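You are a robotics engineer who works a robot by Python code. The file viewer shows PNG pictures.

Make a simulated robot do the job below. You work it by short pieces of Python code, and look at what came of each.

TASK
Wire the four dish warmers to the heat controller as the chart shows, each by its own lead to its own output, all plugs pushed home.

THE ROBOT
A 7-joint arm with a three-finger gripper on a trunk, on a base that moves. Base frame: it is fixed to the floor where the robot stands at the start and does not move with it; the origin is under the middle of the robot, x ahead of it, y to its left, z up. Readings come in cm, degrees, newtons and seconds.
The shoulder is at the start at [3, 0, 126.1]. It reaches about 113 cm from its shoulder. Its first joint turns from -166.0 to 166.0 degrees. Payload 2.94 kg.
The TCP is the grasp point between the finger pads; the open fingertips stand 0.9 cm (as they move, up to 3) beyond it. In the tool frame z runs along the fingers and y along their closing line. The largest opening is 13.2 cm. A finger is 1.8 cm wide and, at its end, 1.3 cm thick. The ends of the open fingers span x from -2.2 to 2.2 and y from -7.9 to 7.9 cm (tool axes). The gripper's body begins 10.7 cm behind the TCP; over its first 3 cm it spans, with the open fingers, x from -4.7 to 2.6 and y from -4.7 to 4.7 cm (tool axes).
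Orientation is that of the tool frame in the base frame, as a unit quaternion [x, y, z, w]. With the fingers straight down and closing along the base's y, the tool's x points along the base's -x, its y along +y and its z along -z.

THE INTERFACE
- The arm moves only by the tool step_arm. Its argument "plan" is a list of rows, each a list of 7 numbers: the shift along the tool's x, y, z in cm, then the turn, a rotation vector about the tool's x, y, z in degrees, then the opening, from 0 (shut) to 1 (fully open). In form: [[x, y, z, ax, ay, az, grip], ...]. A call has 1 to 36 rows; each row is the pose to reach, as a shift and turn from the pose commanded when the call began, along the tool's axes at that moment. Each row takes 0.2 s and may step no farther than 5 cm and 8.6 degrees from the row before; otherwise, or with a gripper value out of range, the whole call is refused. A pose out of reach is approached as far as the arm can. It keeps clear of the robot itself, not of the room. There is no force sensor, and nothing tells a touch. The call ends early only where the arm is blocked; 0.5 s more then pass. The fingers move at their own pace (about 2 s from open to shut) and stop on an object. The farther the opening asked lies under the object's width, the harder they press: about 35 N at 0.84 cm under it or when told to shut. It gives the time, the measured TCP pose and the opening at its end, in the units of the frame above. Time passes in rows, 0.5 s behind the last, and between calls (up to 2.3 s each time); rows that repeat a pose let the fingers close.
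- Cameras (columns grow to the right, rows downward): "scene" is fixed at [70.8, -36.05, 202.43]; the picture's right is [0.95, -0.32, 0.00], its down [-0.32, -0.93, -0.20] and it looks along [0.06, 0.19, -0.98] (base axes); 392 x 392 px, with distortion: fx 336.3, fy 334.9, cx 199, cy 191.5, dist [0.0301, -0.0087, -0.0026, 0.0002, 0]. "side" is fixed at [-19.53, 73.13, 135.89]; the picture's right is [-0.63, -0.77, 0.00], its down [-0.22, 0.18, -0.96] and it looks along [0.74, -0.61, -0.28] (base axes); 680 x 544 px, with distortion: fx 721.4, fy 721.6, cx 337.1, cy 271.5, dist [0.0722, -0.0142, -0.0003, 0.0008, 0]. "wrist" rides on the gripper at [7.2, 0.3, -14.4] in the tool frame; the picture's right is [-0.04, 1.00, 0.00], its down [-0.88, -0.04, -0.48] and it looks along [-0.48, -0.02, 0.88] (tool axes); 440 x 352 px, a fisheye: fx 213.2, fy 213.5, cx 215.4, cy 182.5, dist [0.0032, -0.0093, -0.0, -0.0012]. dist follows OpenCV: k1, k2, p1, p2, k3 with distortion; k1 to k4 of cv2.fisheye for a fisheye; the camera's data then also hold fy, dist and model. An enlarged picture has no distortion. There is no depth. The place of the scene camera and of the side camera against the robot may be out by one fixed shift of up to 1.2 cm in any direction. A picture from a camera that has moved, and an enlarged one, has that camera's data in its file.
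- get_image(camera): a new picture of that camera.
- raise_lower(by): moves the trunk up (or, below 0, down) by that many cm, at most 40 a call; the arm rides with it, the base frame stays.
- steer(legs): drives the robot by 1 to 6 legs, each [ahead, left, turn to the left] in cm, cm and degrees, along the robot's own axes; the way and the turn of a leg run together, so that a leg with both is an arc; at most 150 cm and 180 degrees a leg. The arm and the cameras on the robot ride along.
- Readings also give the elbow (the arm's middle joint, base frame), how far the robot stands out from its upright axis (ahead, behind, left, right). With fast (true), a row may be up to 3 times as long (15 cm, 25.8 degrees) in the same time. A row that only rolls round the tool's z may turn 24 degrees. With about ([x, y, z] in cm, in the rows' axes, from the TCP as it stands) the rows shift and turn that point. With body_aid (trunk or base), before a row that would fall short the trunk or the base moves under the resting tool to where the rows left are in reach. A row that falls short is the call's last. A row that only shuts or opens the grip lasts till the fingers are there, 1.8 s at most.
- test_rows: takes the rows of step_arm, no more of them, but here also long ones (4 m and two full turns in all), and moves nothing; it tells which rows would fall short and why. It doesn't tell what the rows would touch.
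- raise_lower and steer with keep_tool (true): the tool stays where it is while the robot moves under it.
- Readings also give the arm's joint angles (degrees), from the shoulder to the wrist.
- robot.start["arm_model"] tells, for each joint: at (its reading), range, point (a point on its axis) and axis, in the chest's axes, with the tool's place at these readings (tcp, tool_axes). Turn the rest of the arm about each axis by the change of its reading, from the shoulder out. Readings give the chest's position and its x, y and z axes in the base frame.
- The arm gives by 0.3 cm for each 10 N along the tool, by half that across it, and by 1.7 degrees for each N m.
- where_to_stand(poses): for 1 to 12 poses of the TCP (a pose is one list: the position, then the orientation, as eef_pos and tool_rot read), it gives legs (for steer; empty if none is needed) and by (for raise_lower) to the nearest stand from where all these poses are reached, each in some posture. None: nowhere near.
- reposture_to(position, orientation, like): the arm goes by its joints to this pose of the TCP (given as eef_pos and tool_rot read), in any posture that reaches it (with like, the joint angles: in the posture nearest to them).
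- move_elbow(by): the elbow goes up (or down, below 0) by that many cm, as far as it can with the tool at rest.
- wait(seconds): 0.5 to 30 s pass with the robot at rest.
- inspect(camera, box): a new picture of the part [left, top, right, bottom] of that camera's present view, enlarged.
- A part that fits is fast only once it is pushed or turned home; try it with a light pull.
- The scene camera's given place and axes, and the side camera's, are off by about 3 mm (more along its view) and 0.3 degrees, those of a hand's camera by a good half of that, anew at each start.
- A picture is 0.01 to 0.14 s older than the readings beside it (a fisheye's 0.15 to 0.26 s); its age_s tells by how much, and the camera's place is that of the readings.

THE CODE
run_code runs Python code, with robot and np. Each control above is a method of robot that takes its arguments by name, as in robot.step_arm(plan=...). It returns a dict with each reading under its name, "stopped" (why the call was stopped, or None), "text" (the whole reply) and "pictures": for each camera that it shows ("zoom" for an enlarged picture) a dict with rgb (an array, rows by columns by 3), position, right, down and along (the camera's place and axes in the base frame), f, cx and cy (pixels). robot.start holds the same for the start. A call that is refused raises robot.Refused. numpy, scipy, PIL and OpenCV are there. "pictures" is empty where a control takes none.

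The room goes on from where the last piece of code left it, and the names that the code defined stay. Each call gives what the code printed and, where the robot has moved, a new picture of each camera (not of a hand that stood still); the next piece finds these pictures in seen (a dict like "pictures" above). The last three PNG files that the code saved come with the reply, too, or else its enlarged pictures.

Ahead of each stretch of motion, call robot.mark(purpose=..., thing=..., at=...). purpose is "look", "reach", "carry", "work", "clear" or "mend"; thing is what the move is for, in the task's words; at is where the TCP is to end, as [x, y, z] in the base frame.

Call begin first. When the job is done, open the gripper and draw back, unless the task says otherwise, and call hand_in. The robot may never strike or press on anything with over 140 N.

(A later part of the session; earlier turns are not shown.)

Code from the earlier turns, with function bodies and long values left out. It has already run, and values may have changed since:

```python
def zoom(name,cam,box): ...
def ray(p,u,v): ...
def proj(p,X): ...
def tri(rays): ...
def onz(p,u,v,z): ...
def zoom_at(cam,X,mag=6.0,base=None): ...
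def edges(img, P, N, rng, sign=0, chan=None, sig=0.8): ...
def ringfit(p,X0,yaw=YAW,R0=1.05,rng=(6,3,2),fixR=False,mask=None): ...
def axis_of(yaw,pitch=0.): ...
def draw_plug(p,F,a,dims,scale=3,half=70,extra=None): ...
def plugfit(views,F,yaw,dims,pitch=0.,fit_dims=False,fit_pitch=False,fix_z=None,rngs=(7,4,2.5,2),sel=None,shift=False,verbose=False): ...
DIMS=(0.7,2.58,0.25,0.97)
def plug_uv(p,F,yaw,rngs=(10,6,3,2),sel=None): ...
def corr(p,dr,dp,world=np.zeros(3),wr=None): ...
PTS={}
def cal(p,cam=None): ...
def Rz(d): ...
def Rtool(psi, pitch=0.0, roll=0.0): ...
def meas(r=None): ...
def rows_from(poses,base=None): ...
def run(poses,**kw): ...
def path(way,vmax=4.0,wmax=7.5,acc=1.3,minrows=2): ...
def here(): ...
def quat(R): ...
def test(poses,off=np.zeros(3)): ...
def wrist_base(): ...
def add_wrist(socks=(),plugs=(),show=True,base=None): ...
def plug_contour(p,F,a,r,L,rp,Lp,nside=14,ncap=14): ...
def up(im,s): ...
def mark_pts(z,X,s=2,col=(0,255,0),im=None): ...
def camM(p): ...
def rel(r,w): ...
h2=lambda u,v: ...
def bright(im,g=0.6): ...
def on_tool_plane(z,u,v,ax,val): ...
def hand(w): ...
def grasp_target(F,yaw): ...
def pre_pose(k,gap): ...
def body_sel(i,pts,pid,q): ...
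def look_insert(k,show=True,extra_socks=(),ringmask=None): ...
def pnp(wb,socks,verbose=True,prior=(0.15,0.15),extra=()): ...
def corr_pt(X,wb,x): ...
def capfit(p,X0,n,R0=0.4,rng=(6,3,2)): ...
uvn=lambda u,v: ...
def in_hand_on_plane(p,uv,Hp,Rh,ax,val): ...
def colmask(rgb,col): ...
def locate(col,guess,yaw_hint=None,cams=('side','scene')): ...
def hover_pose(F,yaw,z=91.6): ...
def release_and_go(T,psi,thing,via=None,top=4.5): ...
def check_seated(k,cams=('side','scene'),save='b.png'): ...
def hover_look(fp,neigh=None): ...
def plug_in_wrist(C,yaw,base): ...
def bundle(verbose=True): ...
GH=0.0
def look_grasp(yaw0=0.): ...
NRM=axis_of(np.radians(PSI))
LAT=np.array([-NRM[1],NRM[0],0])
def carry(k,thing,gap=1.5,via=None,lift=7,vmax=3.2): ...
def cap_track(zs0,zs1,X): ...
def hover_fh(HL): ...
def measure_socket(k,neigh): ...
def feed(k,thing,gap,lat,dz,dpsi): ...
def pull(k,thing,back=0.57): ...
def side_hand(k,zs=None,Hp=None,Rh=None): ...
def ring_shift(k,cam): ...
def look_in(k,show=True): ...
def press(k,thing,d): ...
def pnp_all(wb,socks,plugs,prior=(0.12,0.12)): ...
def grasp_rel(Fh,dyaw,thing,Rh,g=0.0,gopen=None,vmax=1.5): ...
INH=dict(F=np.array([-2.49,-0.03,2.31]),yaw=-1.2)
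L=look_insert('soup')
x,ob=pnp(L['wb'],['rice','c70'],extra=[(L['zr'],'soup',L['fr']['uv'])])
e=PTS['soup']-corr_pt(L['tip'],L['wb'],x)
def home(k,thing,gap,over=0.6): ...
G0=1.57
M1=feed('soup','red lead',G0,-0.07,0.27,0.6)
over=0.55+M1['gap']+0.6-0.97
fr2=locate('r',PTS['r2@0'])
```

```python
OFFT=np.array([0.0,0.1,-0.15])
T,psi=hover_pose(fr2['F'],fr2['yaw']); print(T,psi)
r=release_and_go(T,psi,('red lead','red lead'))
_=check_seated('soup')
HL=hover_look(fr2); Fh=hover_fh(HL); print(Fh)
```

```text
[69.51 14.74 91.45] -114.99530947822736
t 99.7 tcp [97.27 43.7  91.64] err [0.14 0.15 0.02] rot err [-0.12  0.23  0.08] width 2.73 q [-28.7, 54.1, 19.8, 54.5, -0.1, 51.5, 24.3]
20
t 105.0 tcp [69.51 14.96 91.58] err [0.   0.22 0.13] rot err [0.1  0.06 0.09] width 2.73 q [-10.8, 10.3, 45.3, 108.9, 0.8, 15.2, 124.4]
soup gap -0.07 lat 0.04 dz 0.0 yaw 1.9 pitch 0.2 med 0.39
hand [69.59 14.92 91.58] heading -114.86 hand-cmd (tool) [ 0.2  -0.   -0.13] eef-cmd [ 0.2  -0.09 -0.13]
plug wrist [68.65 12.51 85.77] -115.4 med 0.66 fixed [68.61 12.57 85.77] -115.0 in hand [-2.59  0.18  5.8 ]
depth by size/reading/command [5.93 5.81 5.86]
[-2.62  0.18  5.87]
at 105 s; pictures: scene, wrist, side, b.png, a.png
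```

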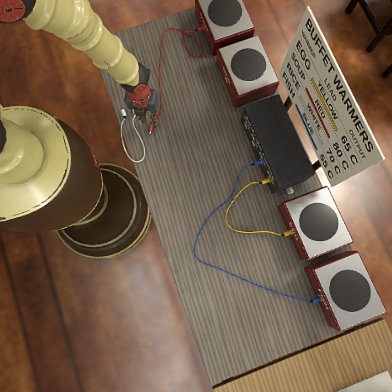

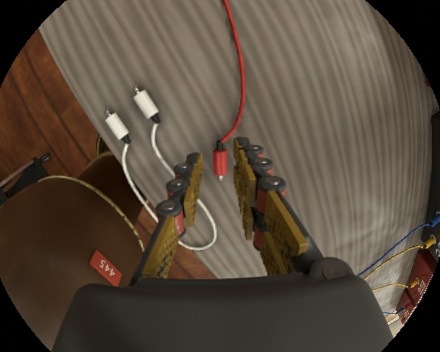

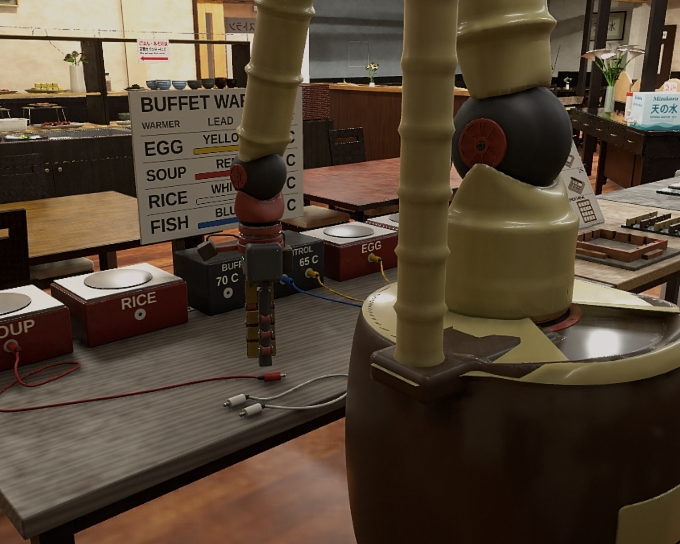

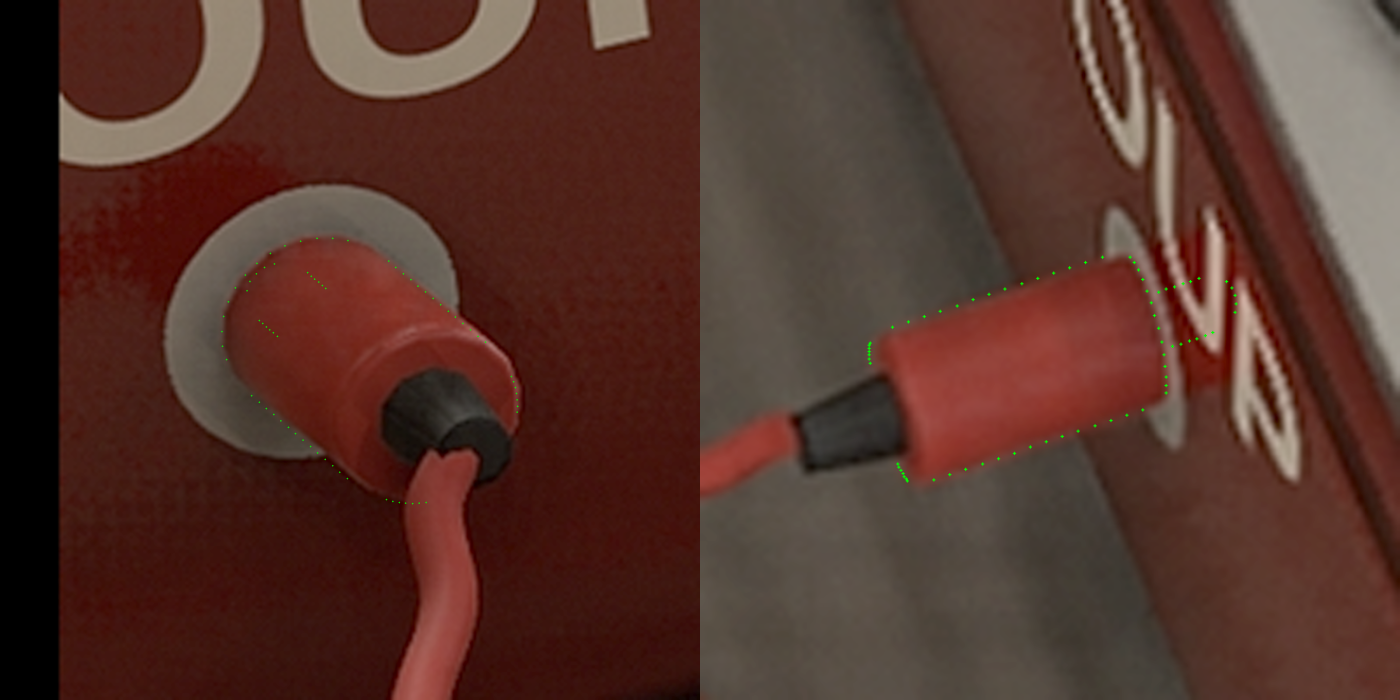

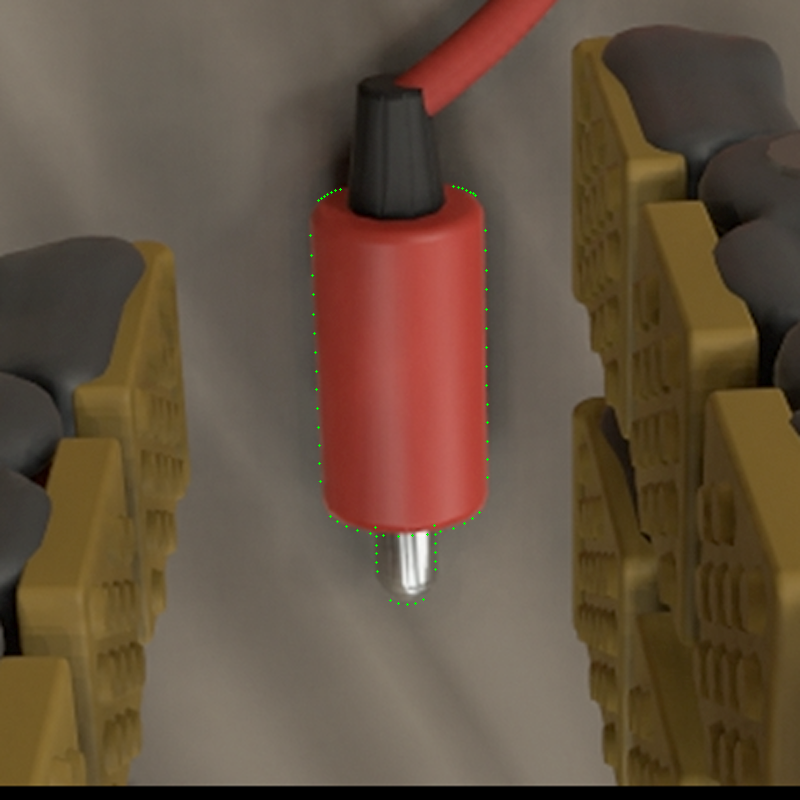

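```python
XF=-2.4
r=grasp_rel(Fh,np.degrees(HL['f']['yaw'])-HL['hy'],'red lead',HL['Rh'])
LG=look_grasp()
```

```text
move [ 0.08 -0.27 -3.65] dyaw -0.52
t 107.7 tcp [69.66 14.68 87.91] err [0.07 0.22 0.11] rot err [0.04 0.16 0.19] width 1.37 q [-10.4, 14.7, 47.4, 106.1, 0.2, 11.6, 125.0]
hand [69.94 14.52 88.01] pitch 0.0 hand-cmd (tool) [ 0.2   0.3  -0.21]
plug in hand [-2.69 -0.01  2.24] yaw -0.2 med 0.38 | free z [-2.72 -0.01  2.3 ] -0.24 0.24
at 108 s; pictures: scene, wrist, side, a.png
```

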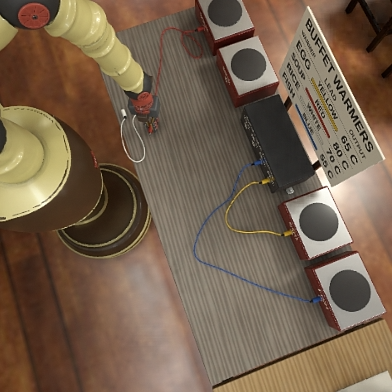

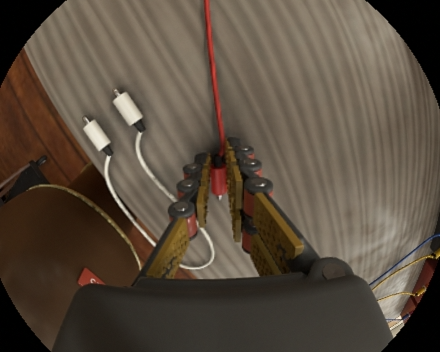

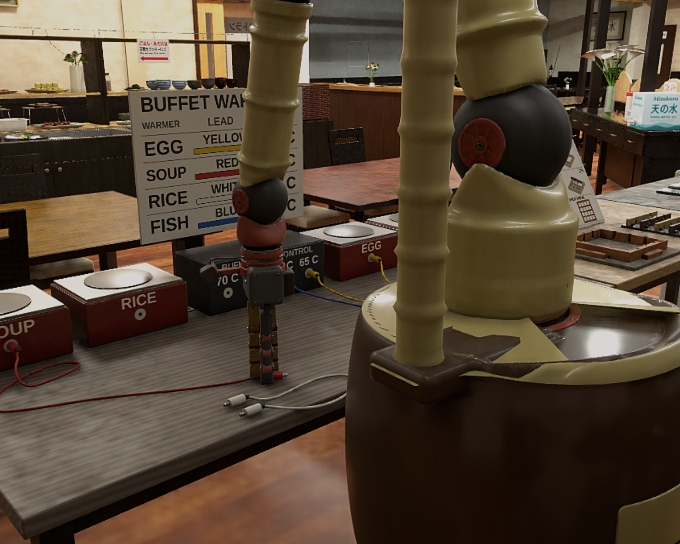

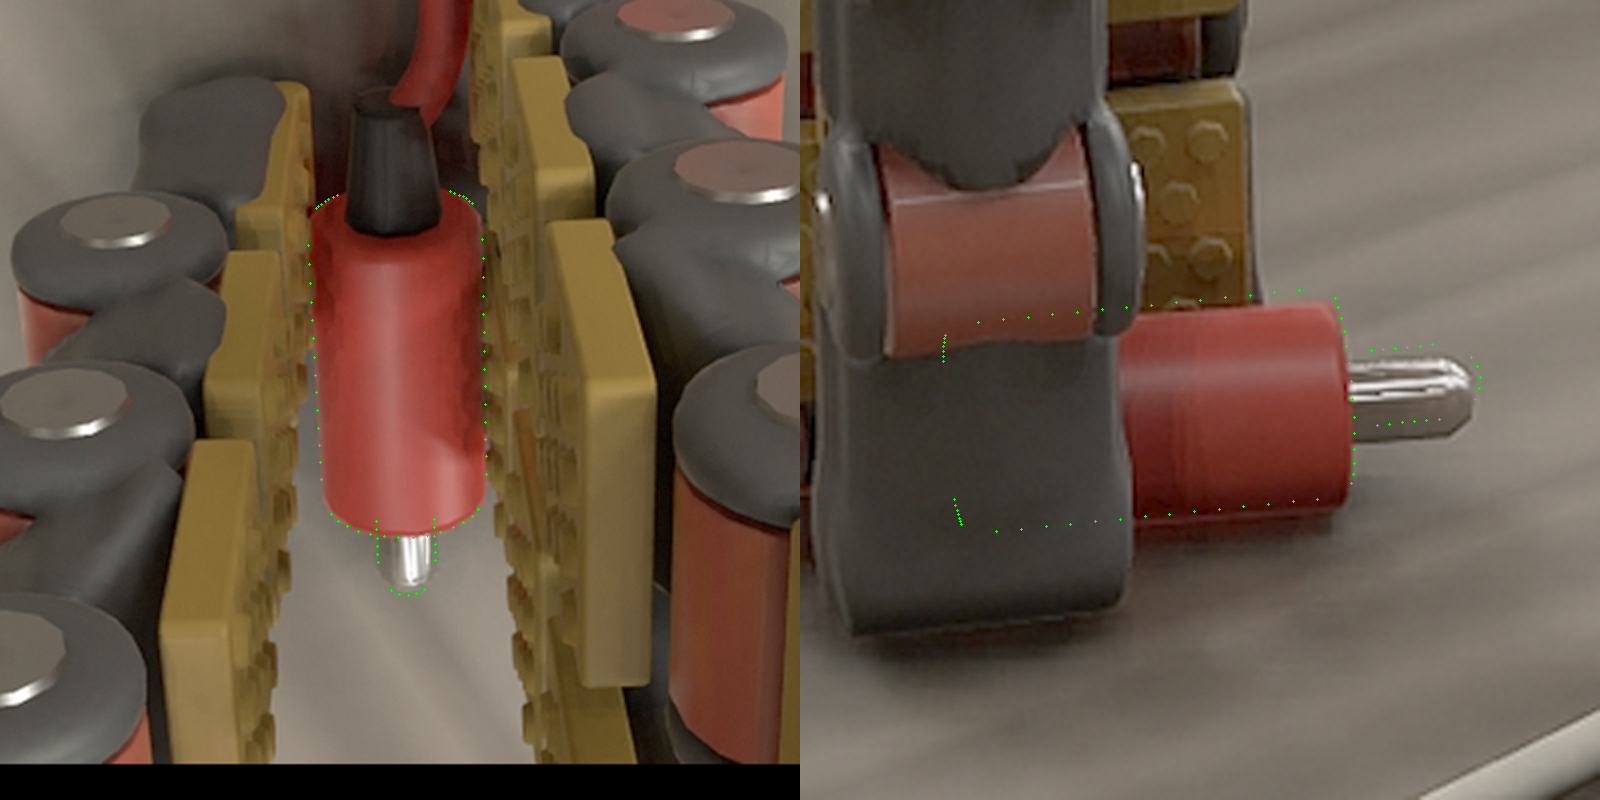

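```python
INH=dict(F=np.array([-2.69,-0.02,2.24]),yaw=-0.8,pitch=-1.2)
OFF=np.array([0.05,0.15,0.1])
r=carry('c80','red lead',lift=7)
L=look_insert('c80')
x,ob=pnp(L['wb'],['rice','c70'],extra=[(L['zr'],'c80',L['fr']['uv'])])
e=PTS['c80']-corr_pt(L['tip'],L['wb'],x); print('socket-tip by pnp',e@NRM,e@LAT,e[2])
_=side_hand('c80',L['zs'],L['Hp'],L['Rh'])
```

```text
21 [96.25 -4.96 91.41] 2.8170724976986925
t 112.9 tcp [96.54 -4.72 91.48] err [0.29 0.24 0.07] rot err [-0.23  0.11 -0.18] width 1.37 q [10.0, 40.3, 28.8, 70.0, -0.2, 40.7, -13.1]
hand [96.47 -4.76 91.61] heading 2.64 pitch -0.19 hand-cmd [0.22 0.2  0.21]
plug in hand [-2.69 -0.05  2.24] yaw -1.93 med 0.88 | free z [-2.7  -0.06  2.27] -2.3
socket map [101.46  -4.61  89.27] at map z [101.51  -4.53  89.27] at map x [101.45  -4.53  89.34] by size [101.33  -4.54  89.5 ] R 1.1138 rms 0.44 76
  socket-tip by z [ 1.39  0.1  -0.07]
  socket-tip by x [ 1.34  0.1  -0.  ]
  socket-tip by size [1.22 0.1  0.16]
  rice [ 0.   -0.07  0.09] 1.099 0.19 90
  c70 [-0.    0.03  0.07] 1.11 0.54 71
 pnp rot [-0.04  0.01 -0.  ] pos [-0.06 -0.06  0.03] sd [0.1  0.14 0.09 0.06 0.04 0.06] res [-0.3  -0.05 -0.05 -0.08  0.29  0.07]
socket-tip by pnp 1.4056137461357947 0.09872118687958467 -0.09588799524810554
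side: cap R 0.384 rms 0.48 hand back of panel 5.07 above socket 2.29
at 113 s; pictures: scene, wrist, side, a.png, b.png
```

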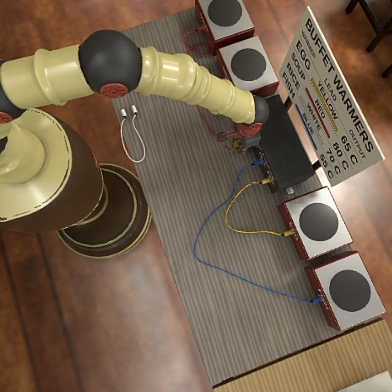

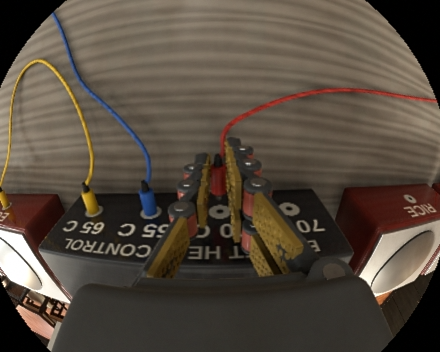

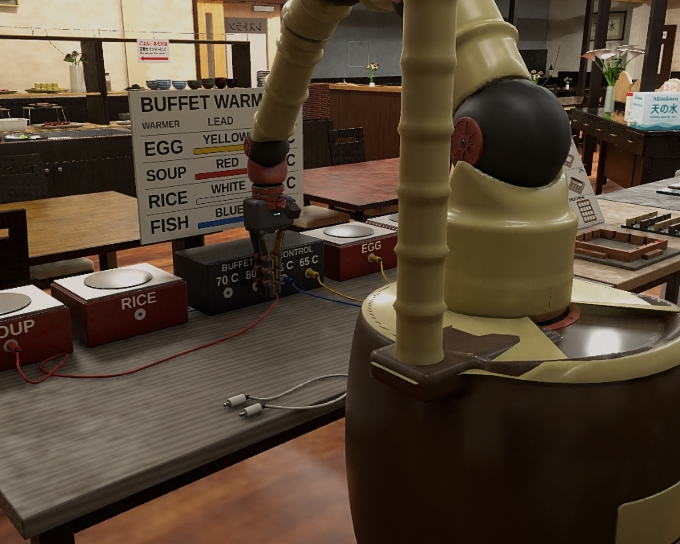

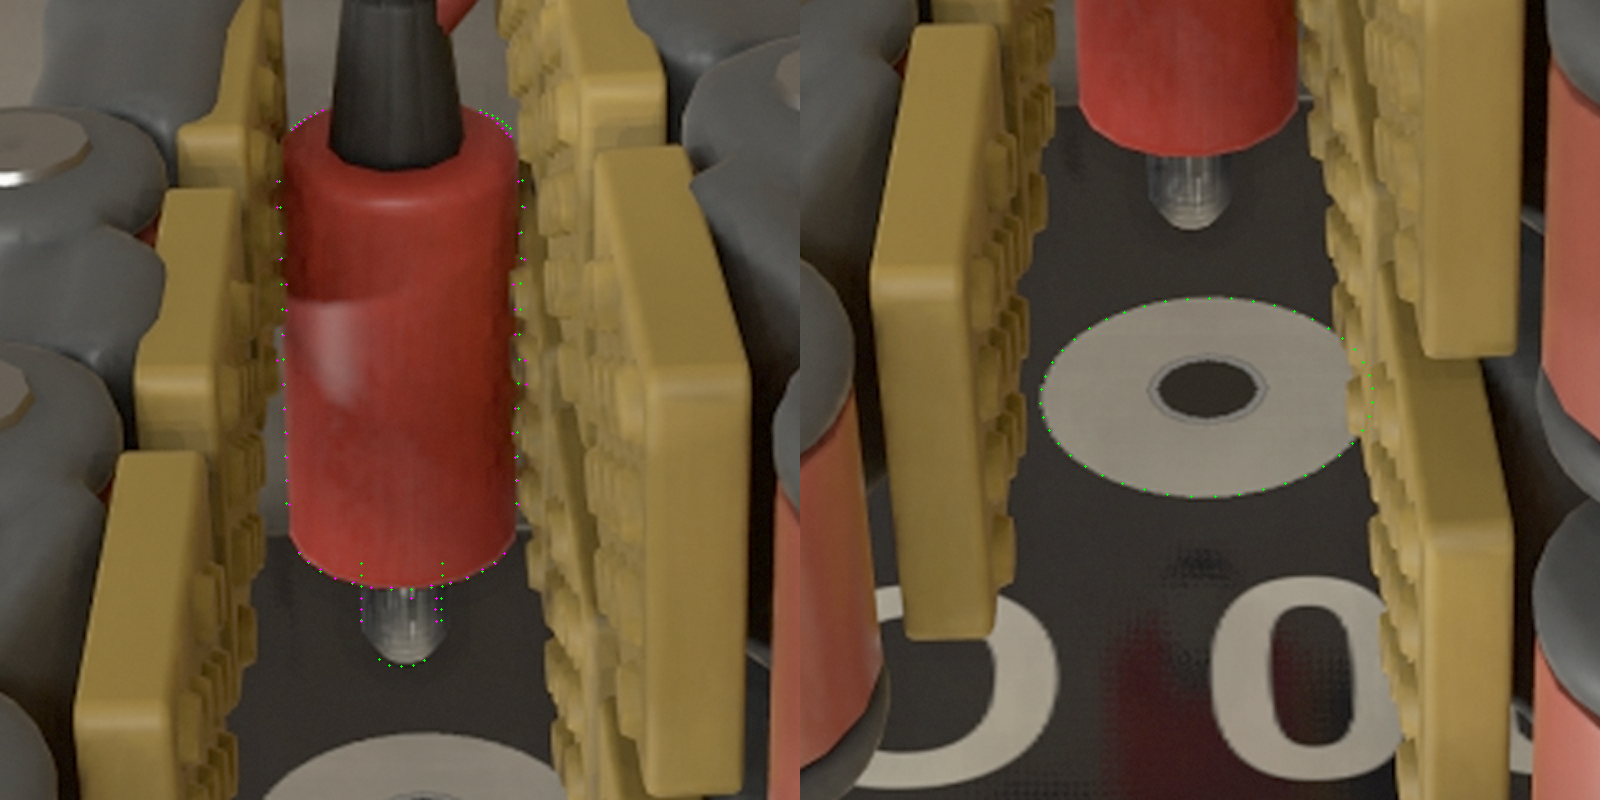

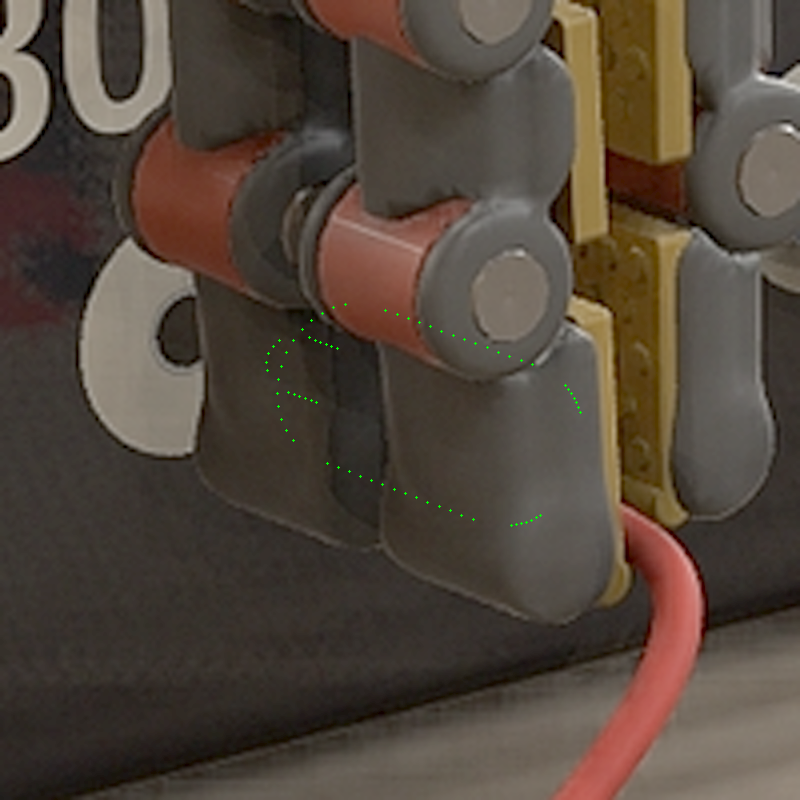

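```python
INH.update(F=np.array([-2.69,-0.05,2.24]),yaw=-2.0)
def feed(k,thing,gap,lat,dz,dpsi,pit=0.):
    h=here(); psi=h[1]+dpsi; arm=DIMS[3]-INH['F'][0]
    lat=lat-arm*np.radians(dpsi); dz=dz-arm*np.radians(pit)
    T=h[0]+NRM*(gap+0.55-INH['F'][2]*np.radians(pit))+LAT*lat+[0,0,dz]
    robot.mark(purpose='carry',thing=thing,at=list(T))
    run(path([h,(T-NRM*(gap*0.5+0.55),psi,GH,pit),(T,psi,GH,pit)],vmax=0.5,acc=0.25))
    return look_in(k)
def home(k,thing,gap,over=0.58):
    h=here(); T=h[0]+NRM*(gap+over)+[0,0,0.08]
    robot.mark(purpose='work',thing=thing,at=list(T))
    run(path([h,(T,h[1],GH,h[3]+0.9)],vmax=0.3,acc=0.2))
    return look_in(k)
def pull(k,thing,back,dp=0.9):
    h=here(); T=h[0]-NRM*back+[0,0,-0.08]
    robot.mark(purpose='work',thing=thing,at=list(T))
    run(path([h,(T,h[1],GH,h[3]-dp)],vmax=0.3,acc=0.2))
    return look_in(k)
M1=feed('c80','red lead',1.37,0.1,0.0,1.5,pit=1.0)
if 0.35<M1['gap']<0.75:
    M2=home('c80','red lead',M1['gap'])
```

```text
t 114.4 tcp [98.05 -4.78 91.45] err [-0.08  0.11  0.11] rot err [-0.28  0.19  0.27] width 1.37 q [9.8, 42.2, 27.8, 67.7, 0.0, 41.2, -14.9]
hand [98.24 -4.73 91.61] heading 4.34 pitch 0.77 hand-cmd [0.1  0.16 0.27]
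plug in hand [-2.67 -0.05  2.24] yaw -1.85 med 1.36
ring rms 0.17 26 | body front to panel 0.59 lateral -0.0
t 115.9 tcp [98.62 -4.7  91.3 ] err [-0.68  0.15 -0.12] rot err [-0.1   0.75 -0.08] width 1.37 q [9.8, 43.2, 27.3, 66.5, 0.3, 41.7, -14.7]
hand [98.71 -4.67 91.47] heading 4.08 pitch 1.06 hand-cmd [-0.58  0.18  0.05]
plug in hand [-2.66 -0.05  2.24] yaw -1.75 med 1.59
ring rms 0.18 25 | body front to panel -0.02 lateral -0.01
at 116 s; pictures: scene, wrist, side, a.png
```

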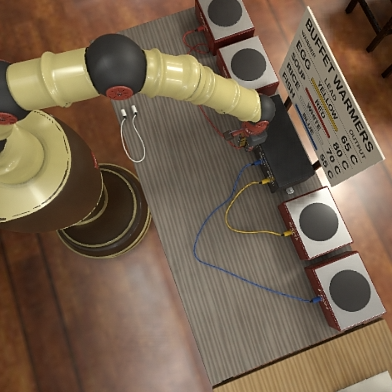

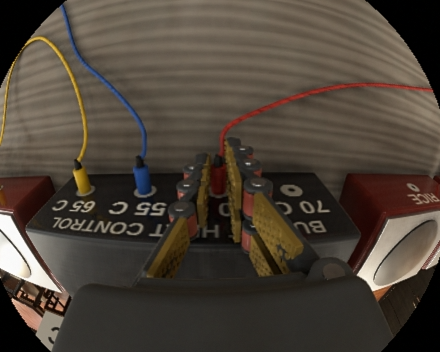

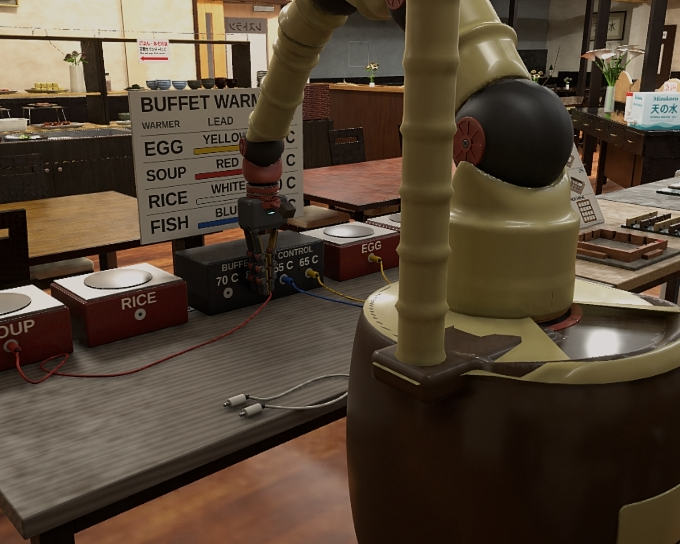

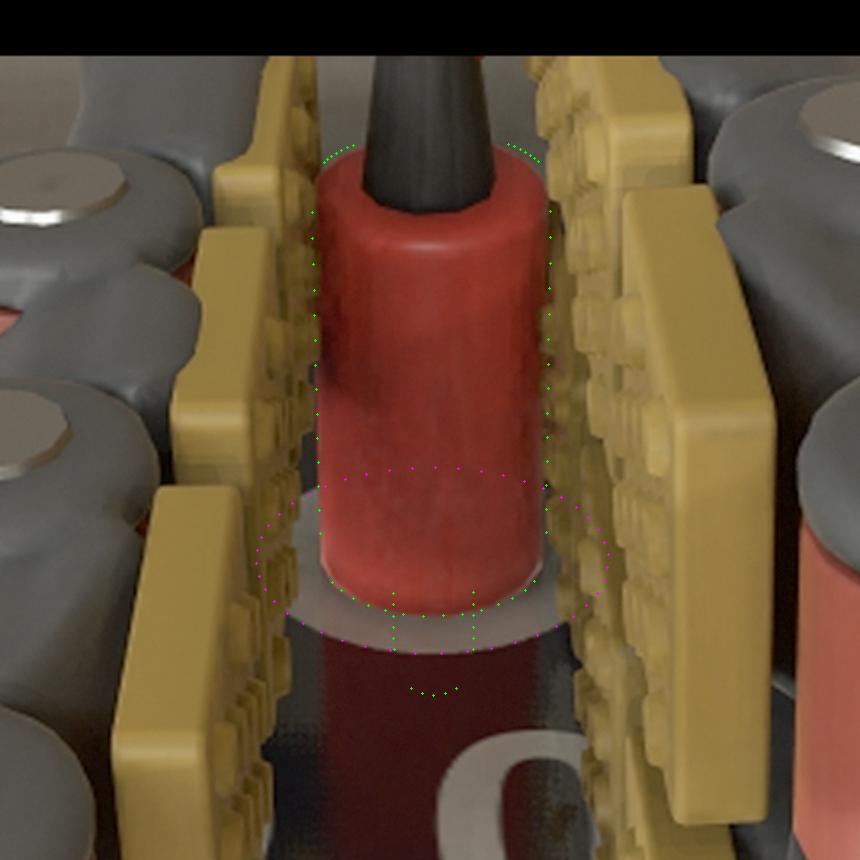

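```python
over=0.55+M1['gap']+0.58-0.97; print('overtravel',over)
M4=pull('c80','red lead',back=over+0.1)
fw1=locate('w',PTS['w1@0'],yaw_hint=93)
```

```text
overtravel 0.7482090521651557
t 117.1 tcp [98.61 -4.7  91.3 ] err [ 0.16  0.18 -0.04] rot err [ 0.09 -0.26 -0.07] width 1.37 q [9.9, 42.4, 27.7, 67.3, 0.5, 41.1, -14.9]
hand [98.62 -4.64 91.56] heading 4.13 pitch 1.1 hand-cmd [0.17 0.24 0.21]
plug in hand [-2.66 -0.05  2.24] yaw -1.82 med 1.78
ring rms 0.16 25 | body front to panel -0.02 lateral -0.01
plug F [65.49 23.93 85.77] yaw 93.1 med 0.23
at 117 s; pictures: scene, wrist, side, a.png
```

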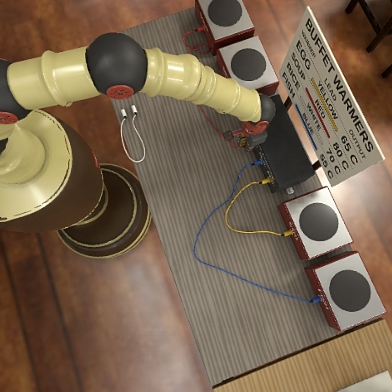

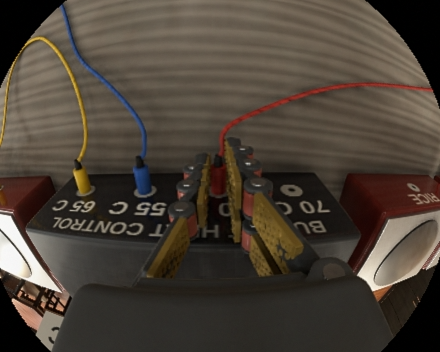

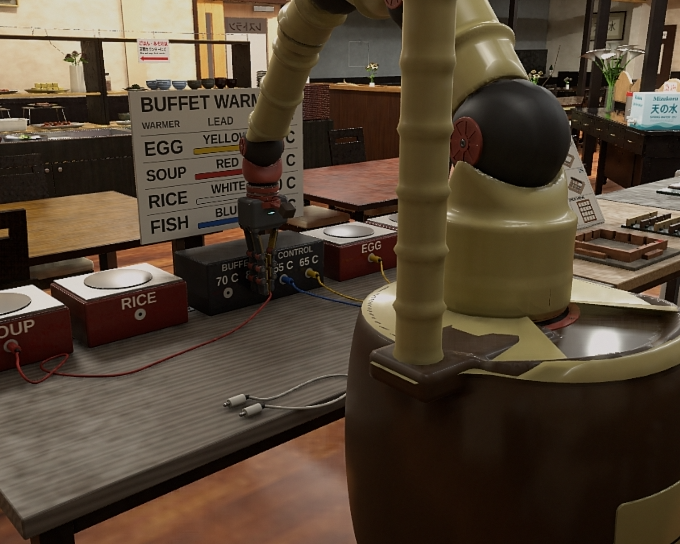

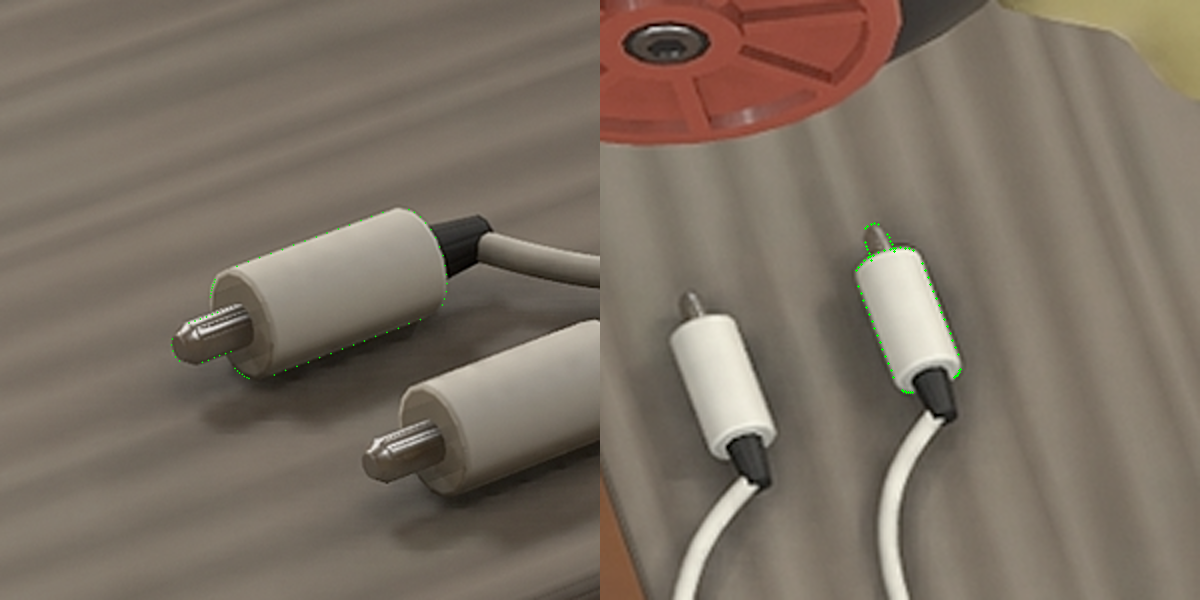

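```python
OFFT=np.array([0.1,-0.1,-0.15])
T,psi=hover_pose(fw1['F'],fw1['yaw']); print(T,psi)
h=here()
txt=test([(h[0]+[-4,0,5],Rtool(10)),(T+[0,0,4],Rtool(psi)),(T+[0,0,-3.8],Rtool(psi))]); print(txt)
if 'every row' in txt:
    r=release_and_go(T,psi,('red lead','white lead'))
    _=check_seated('c80')
    HL=hover_look(fw1); Fh=hover_fh(HL); print(Fh)
```

```text
[65.51 21.62 91.45] 93.13201409599793
every row is in reach
t 118.3 tcp [98.52 -4.7  91.54] err [0.07 0.18 0.2 ] rot err [-0.03 -0.15 -0.3 ] width 2.73 q [9.9, 42.1, 27.8, 67.6, 0.4, 41.0, -14.9]
17
t 122.5 tcp [65.49 21.88 91.44] err [-0.02  0.26 -0.01] rot err [-0.07 -0.25 -0.38] width 2.73 q [-22.2, 8.1, 47.2, 110.9, -0.5, 13.4, -70.7]
c80 gap -0.09 lat -0.2 dz 0.6 yaw 5.3 pitch -7.8 med 0.27
hand [65.5  21.71 91.55] heading 92.78 hand-cmd (tool) [-0.09  0.01 -0.1 ] eef-cmd [-0.26  0.01  0.01]
plug wrist [65.33 23.85 85.77] 92.5 med 0.14 fixed [65.49 23.93 85.77] 93.1 in hand [-2.16  0.09  5.77]
depth by size/reading/command [5.71 5.78 5.86]
[-2.17  0.09  5.78]
at 123 s; pictures: scene, wrist, side, b.png, a.png
```

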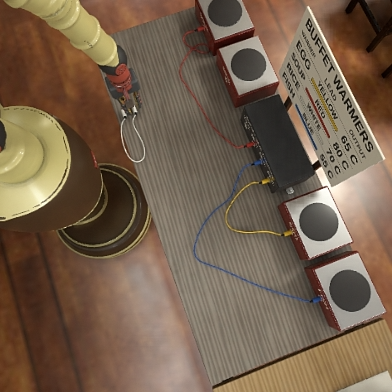

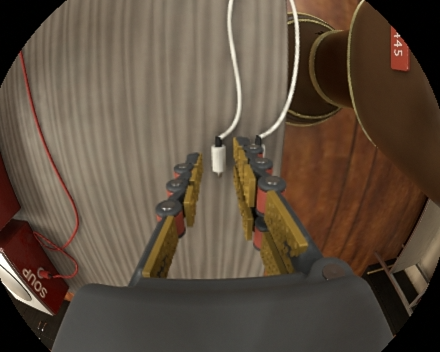

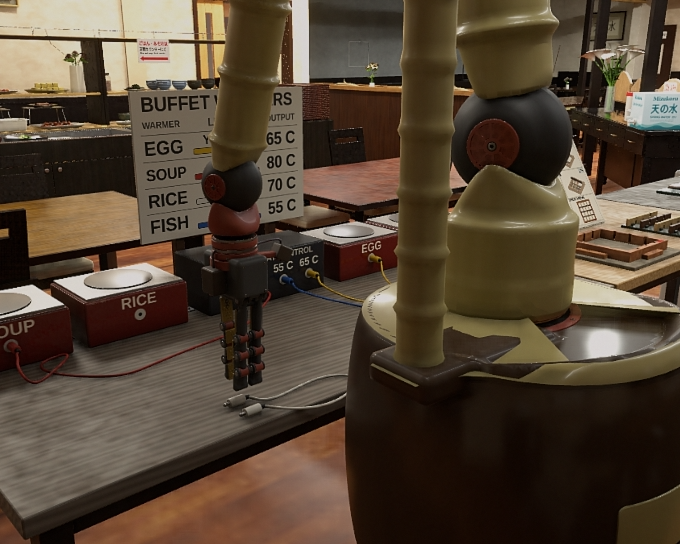

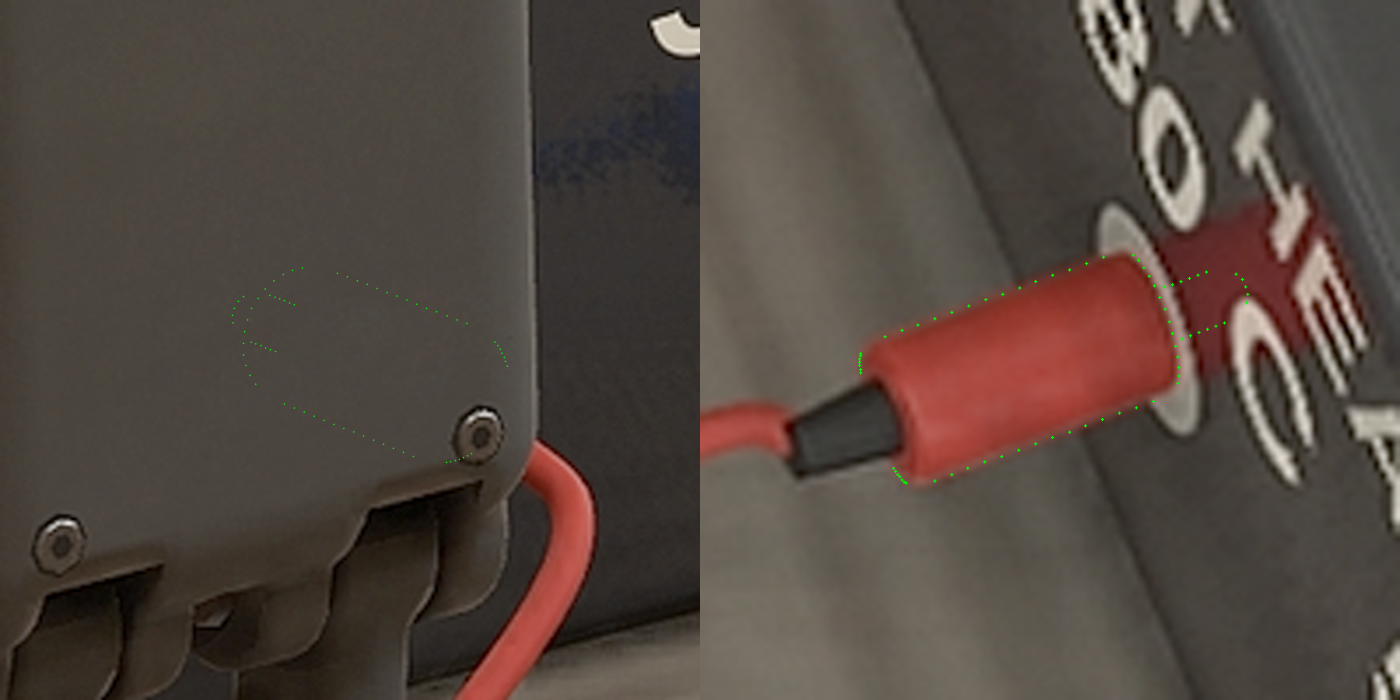

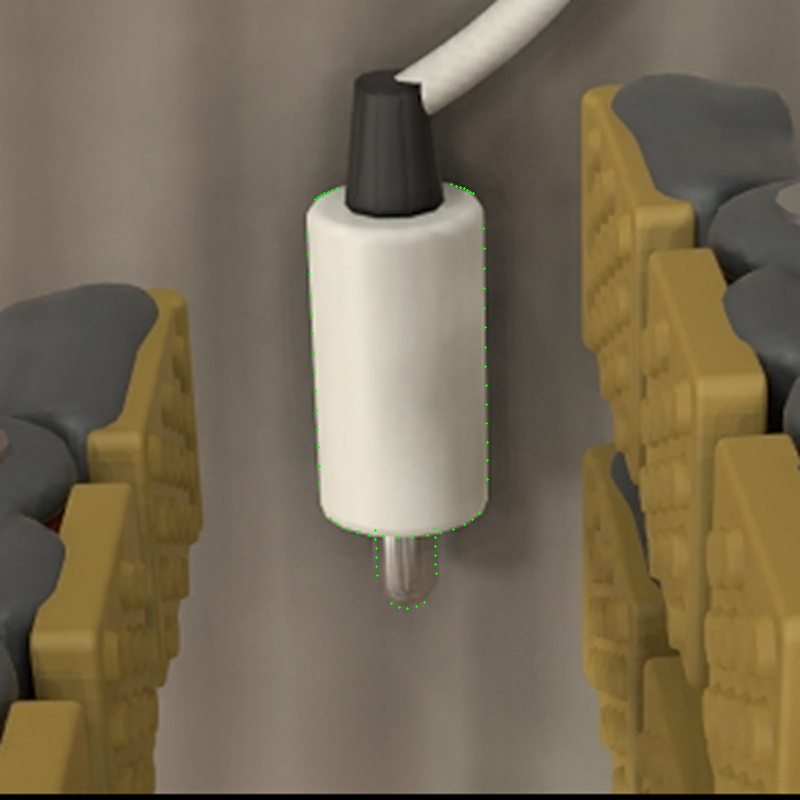

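```python
r=grasp_rel(Fh,np.degrees(HL['f']['yaw'])-HL['hy'],'white lead',HL['Rh'])
LG=look_grasp()
```

```text
move [-0.07 -0.25 -3.56] dyaw -0.24
t 125.1 tcp [65.39 21.55 87.96] err [-0.05  0.17  0.07] rot err [-0.41  0.23 -0.3 ] width 1.37 q [-22.0, 12.2, 49.2, 108.2, -1.7, 10.5, -69.5]
hand [65.41 21.55 88.13] pitch -0.51 hand-cmd (tool) [-0.17  0.02 -0.24]
plug in hand [-2.6  -0.    2.33] yaw -0.15 med 0.62 | free z [-2.68 -0.02  2.48] -0.66 0.4
at 125 s; pictures: scene, wrist, side, a.png
```

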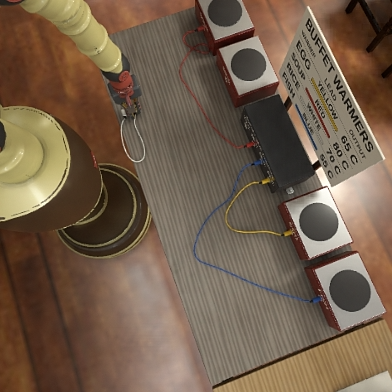

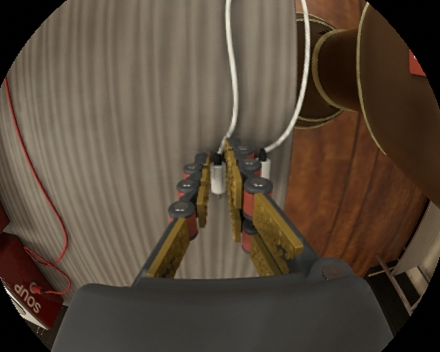

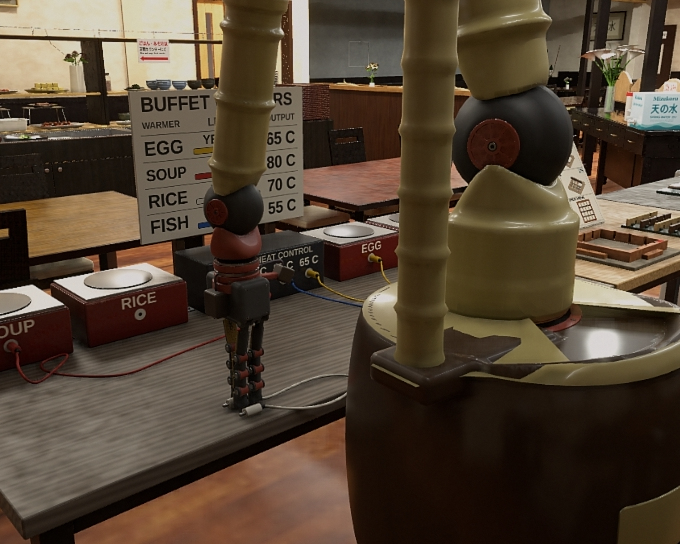

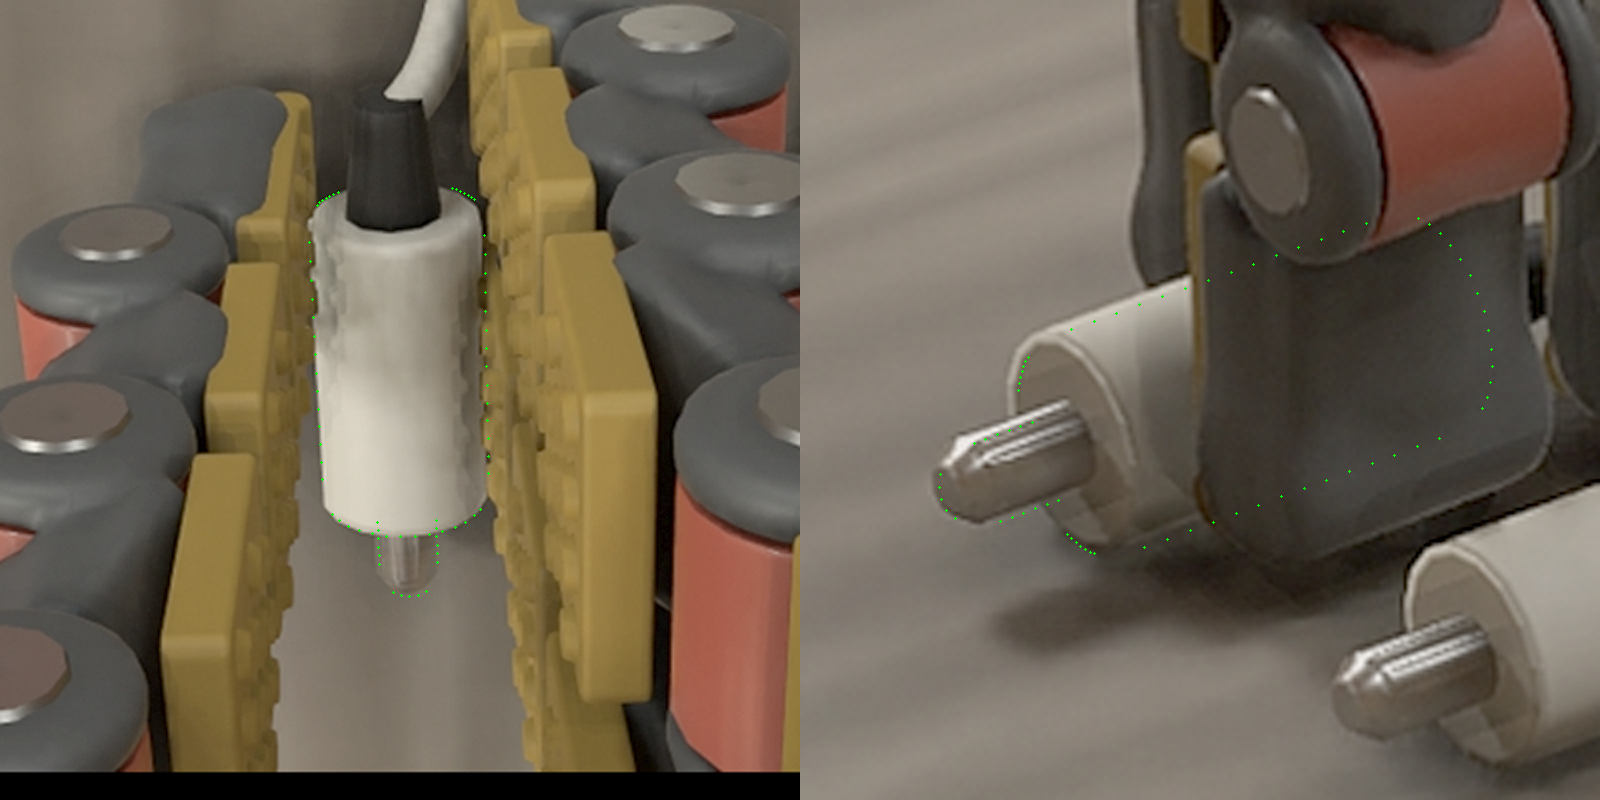

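```python
INH=dict(F=np.array([-2.61,-0.01,2.35]),yaw=-1.2)
OFF=np.array([0.2,0.2,0.17])
r=carry('c70','white lead',lift=6,vmax=3.0)
L=look_insert('c70')
x,ob=pnp(L['wb'],['rice'],extra=[(L['zr'],'c70',L['fr']['uv'])])
e=PTS['c70']-corr_pt(L['tip'],L['wb'],x); print('socket-tip by pnp',e@NRM,e@LAT,e[2])
_=side_hand('c70',L['zs'],L['Hp'],L['Rh'])
```

```text
18 [95.94  1.97 91.45] 3.217072497698693
t 129.1 tcp [95.69  1.97 91.55] err [-0.25 -0.    0.1 ] rot err [-0.12  0.11 -0.12] width 1.37 q [4.4, 37.7, 30.7, 72.2, 0.0, 39.0, -7.9]
hand [95.84  1.95 91.81] heading 2.92 pitch 0.05 hand-cmd [-0.1  -0.02  0.36]
plug in hand [-2.61 -0.01  2.35] yaw -0.93 med 0.67 | free z [-2.64 -0.03  2.4 ] -1.71
socket map [101.21   2.4   89.27] at map z [101.28   2.35  89.27] at map x [101.21   2.34  89.35] by size [101.15   2.34  89.44] R 1.109 rms 0.31 72
  socket-tip by z [ 1.87  0.18 -0.19]
  socket-tip by x [ 1.81  0.18 -0.11]
  socket-tip by size [ 1.74  0.18 -0.02]
  rice [ 0.   -0.01  0.07] 1.105 0.13 90
 pnp rot [-0.    0.02 -0.02] pos [ 0.02  0.06 -0.1 ] sd [0.12 0.14 0.1  0.06 0.05 0.05] res [ 0.14 -0.07 -0.11  0.06]
socket-tip by pnp 1.7855851274907137 0.18045299492122963 -0.08642292892109538
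side: cap R 0.527 rms 0.68 hand back of panel 5.87 above socket 2.7
at 129 s; pictures: scene, wrist, side, a.png, b.png
```

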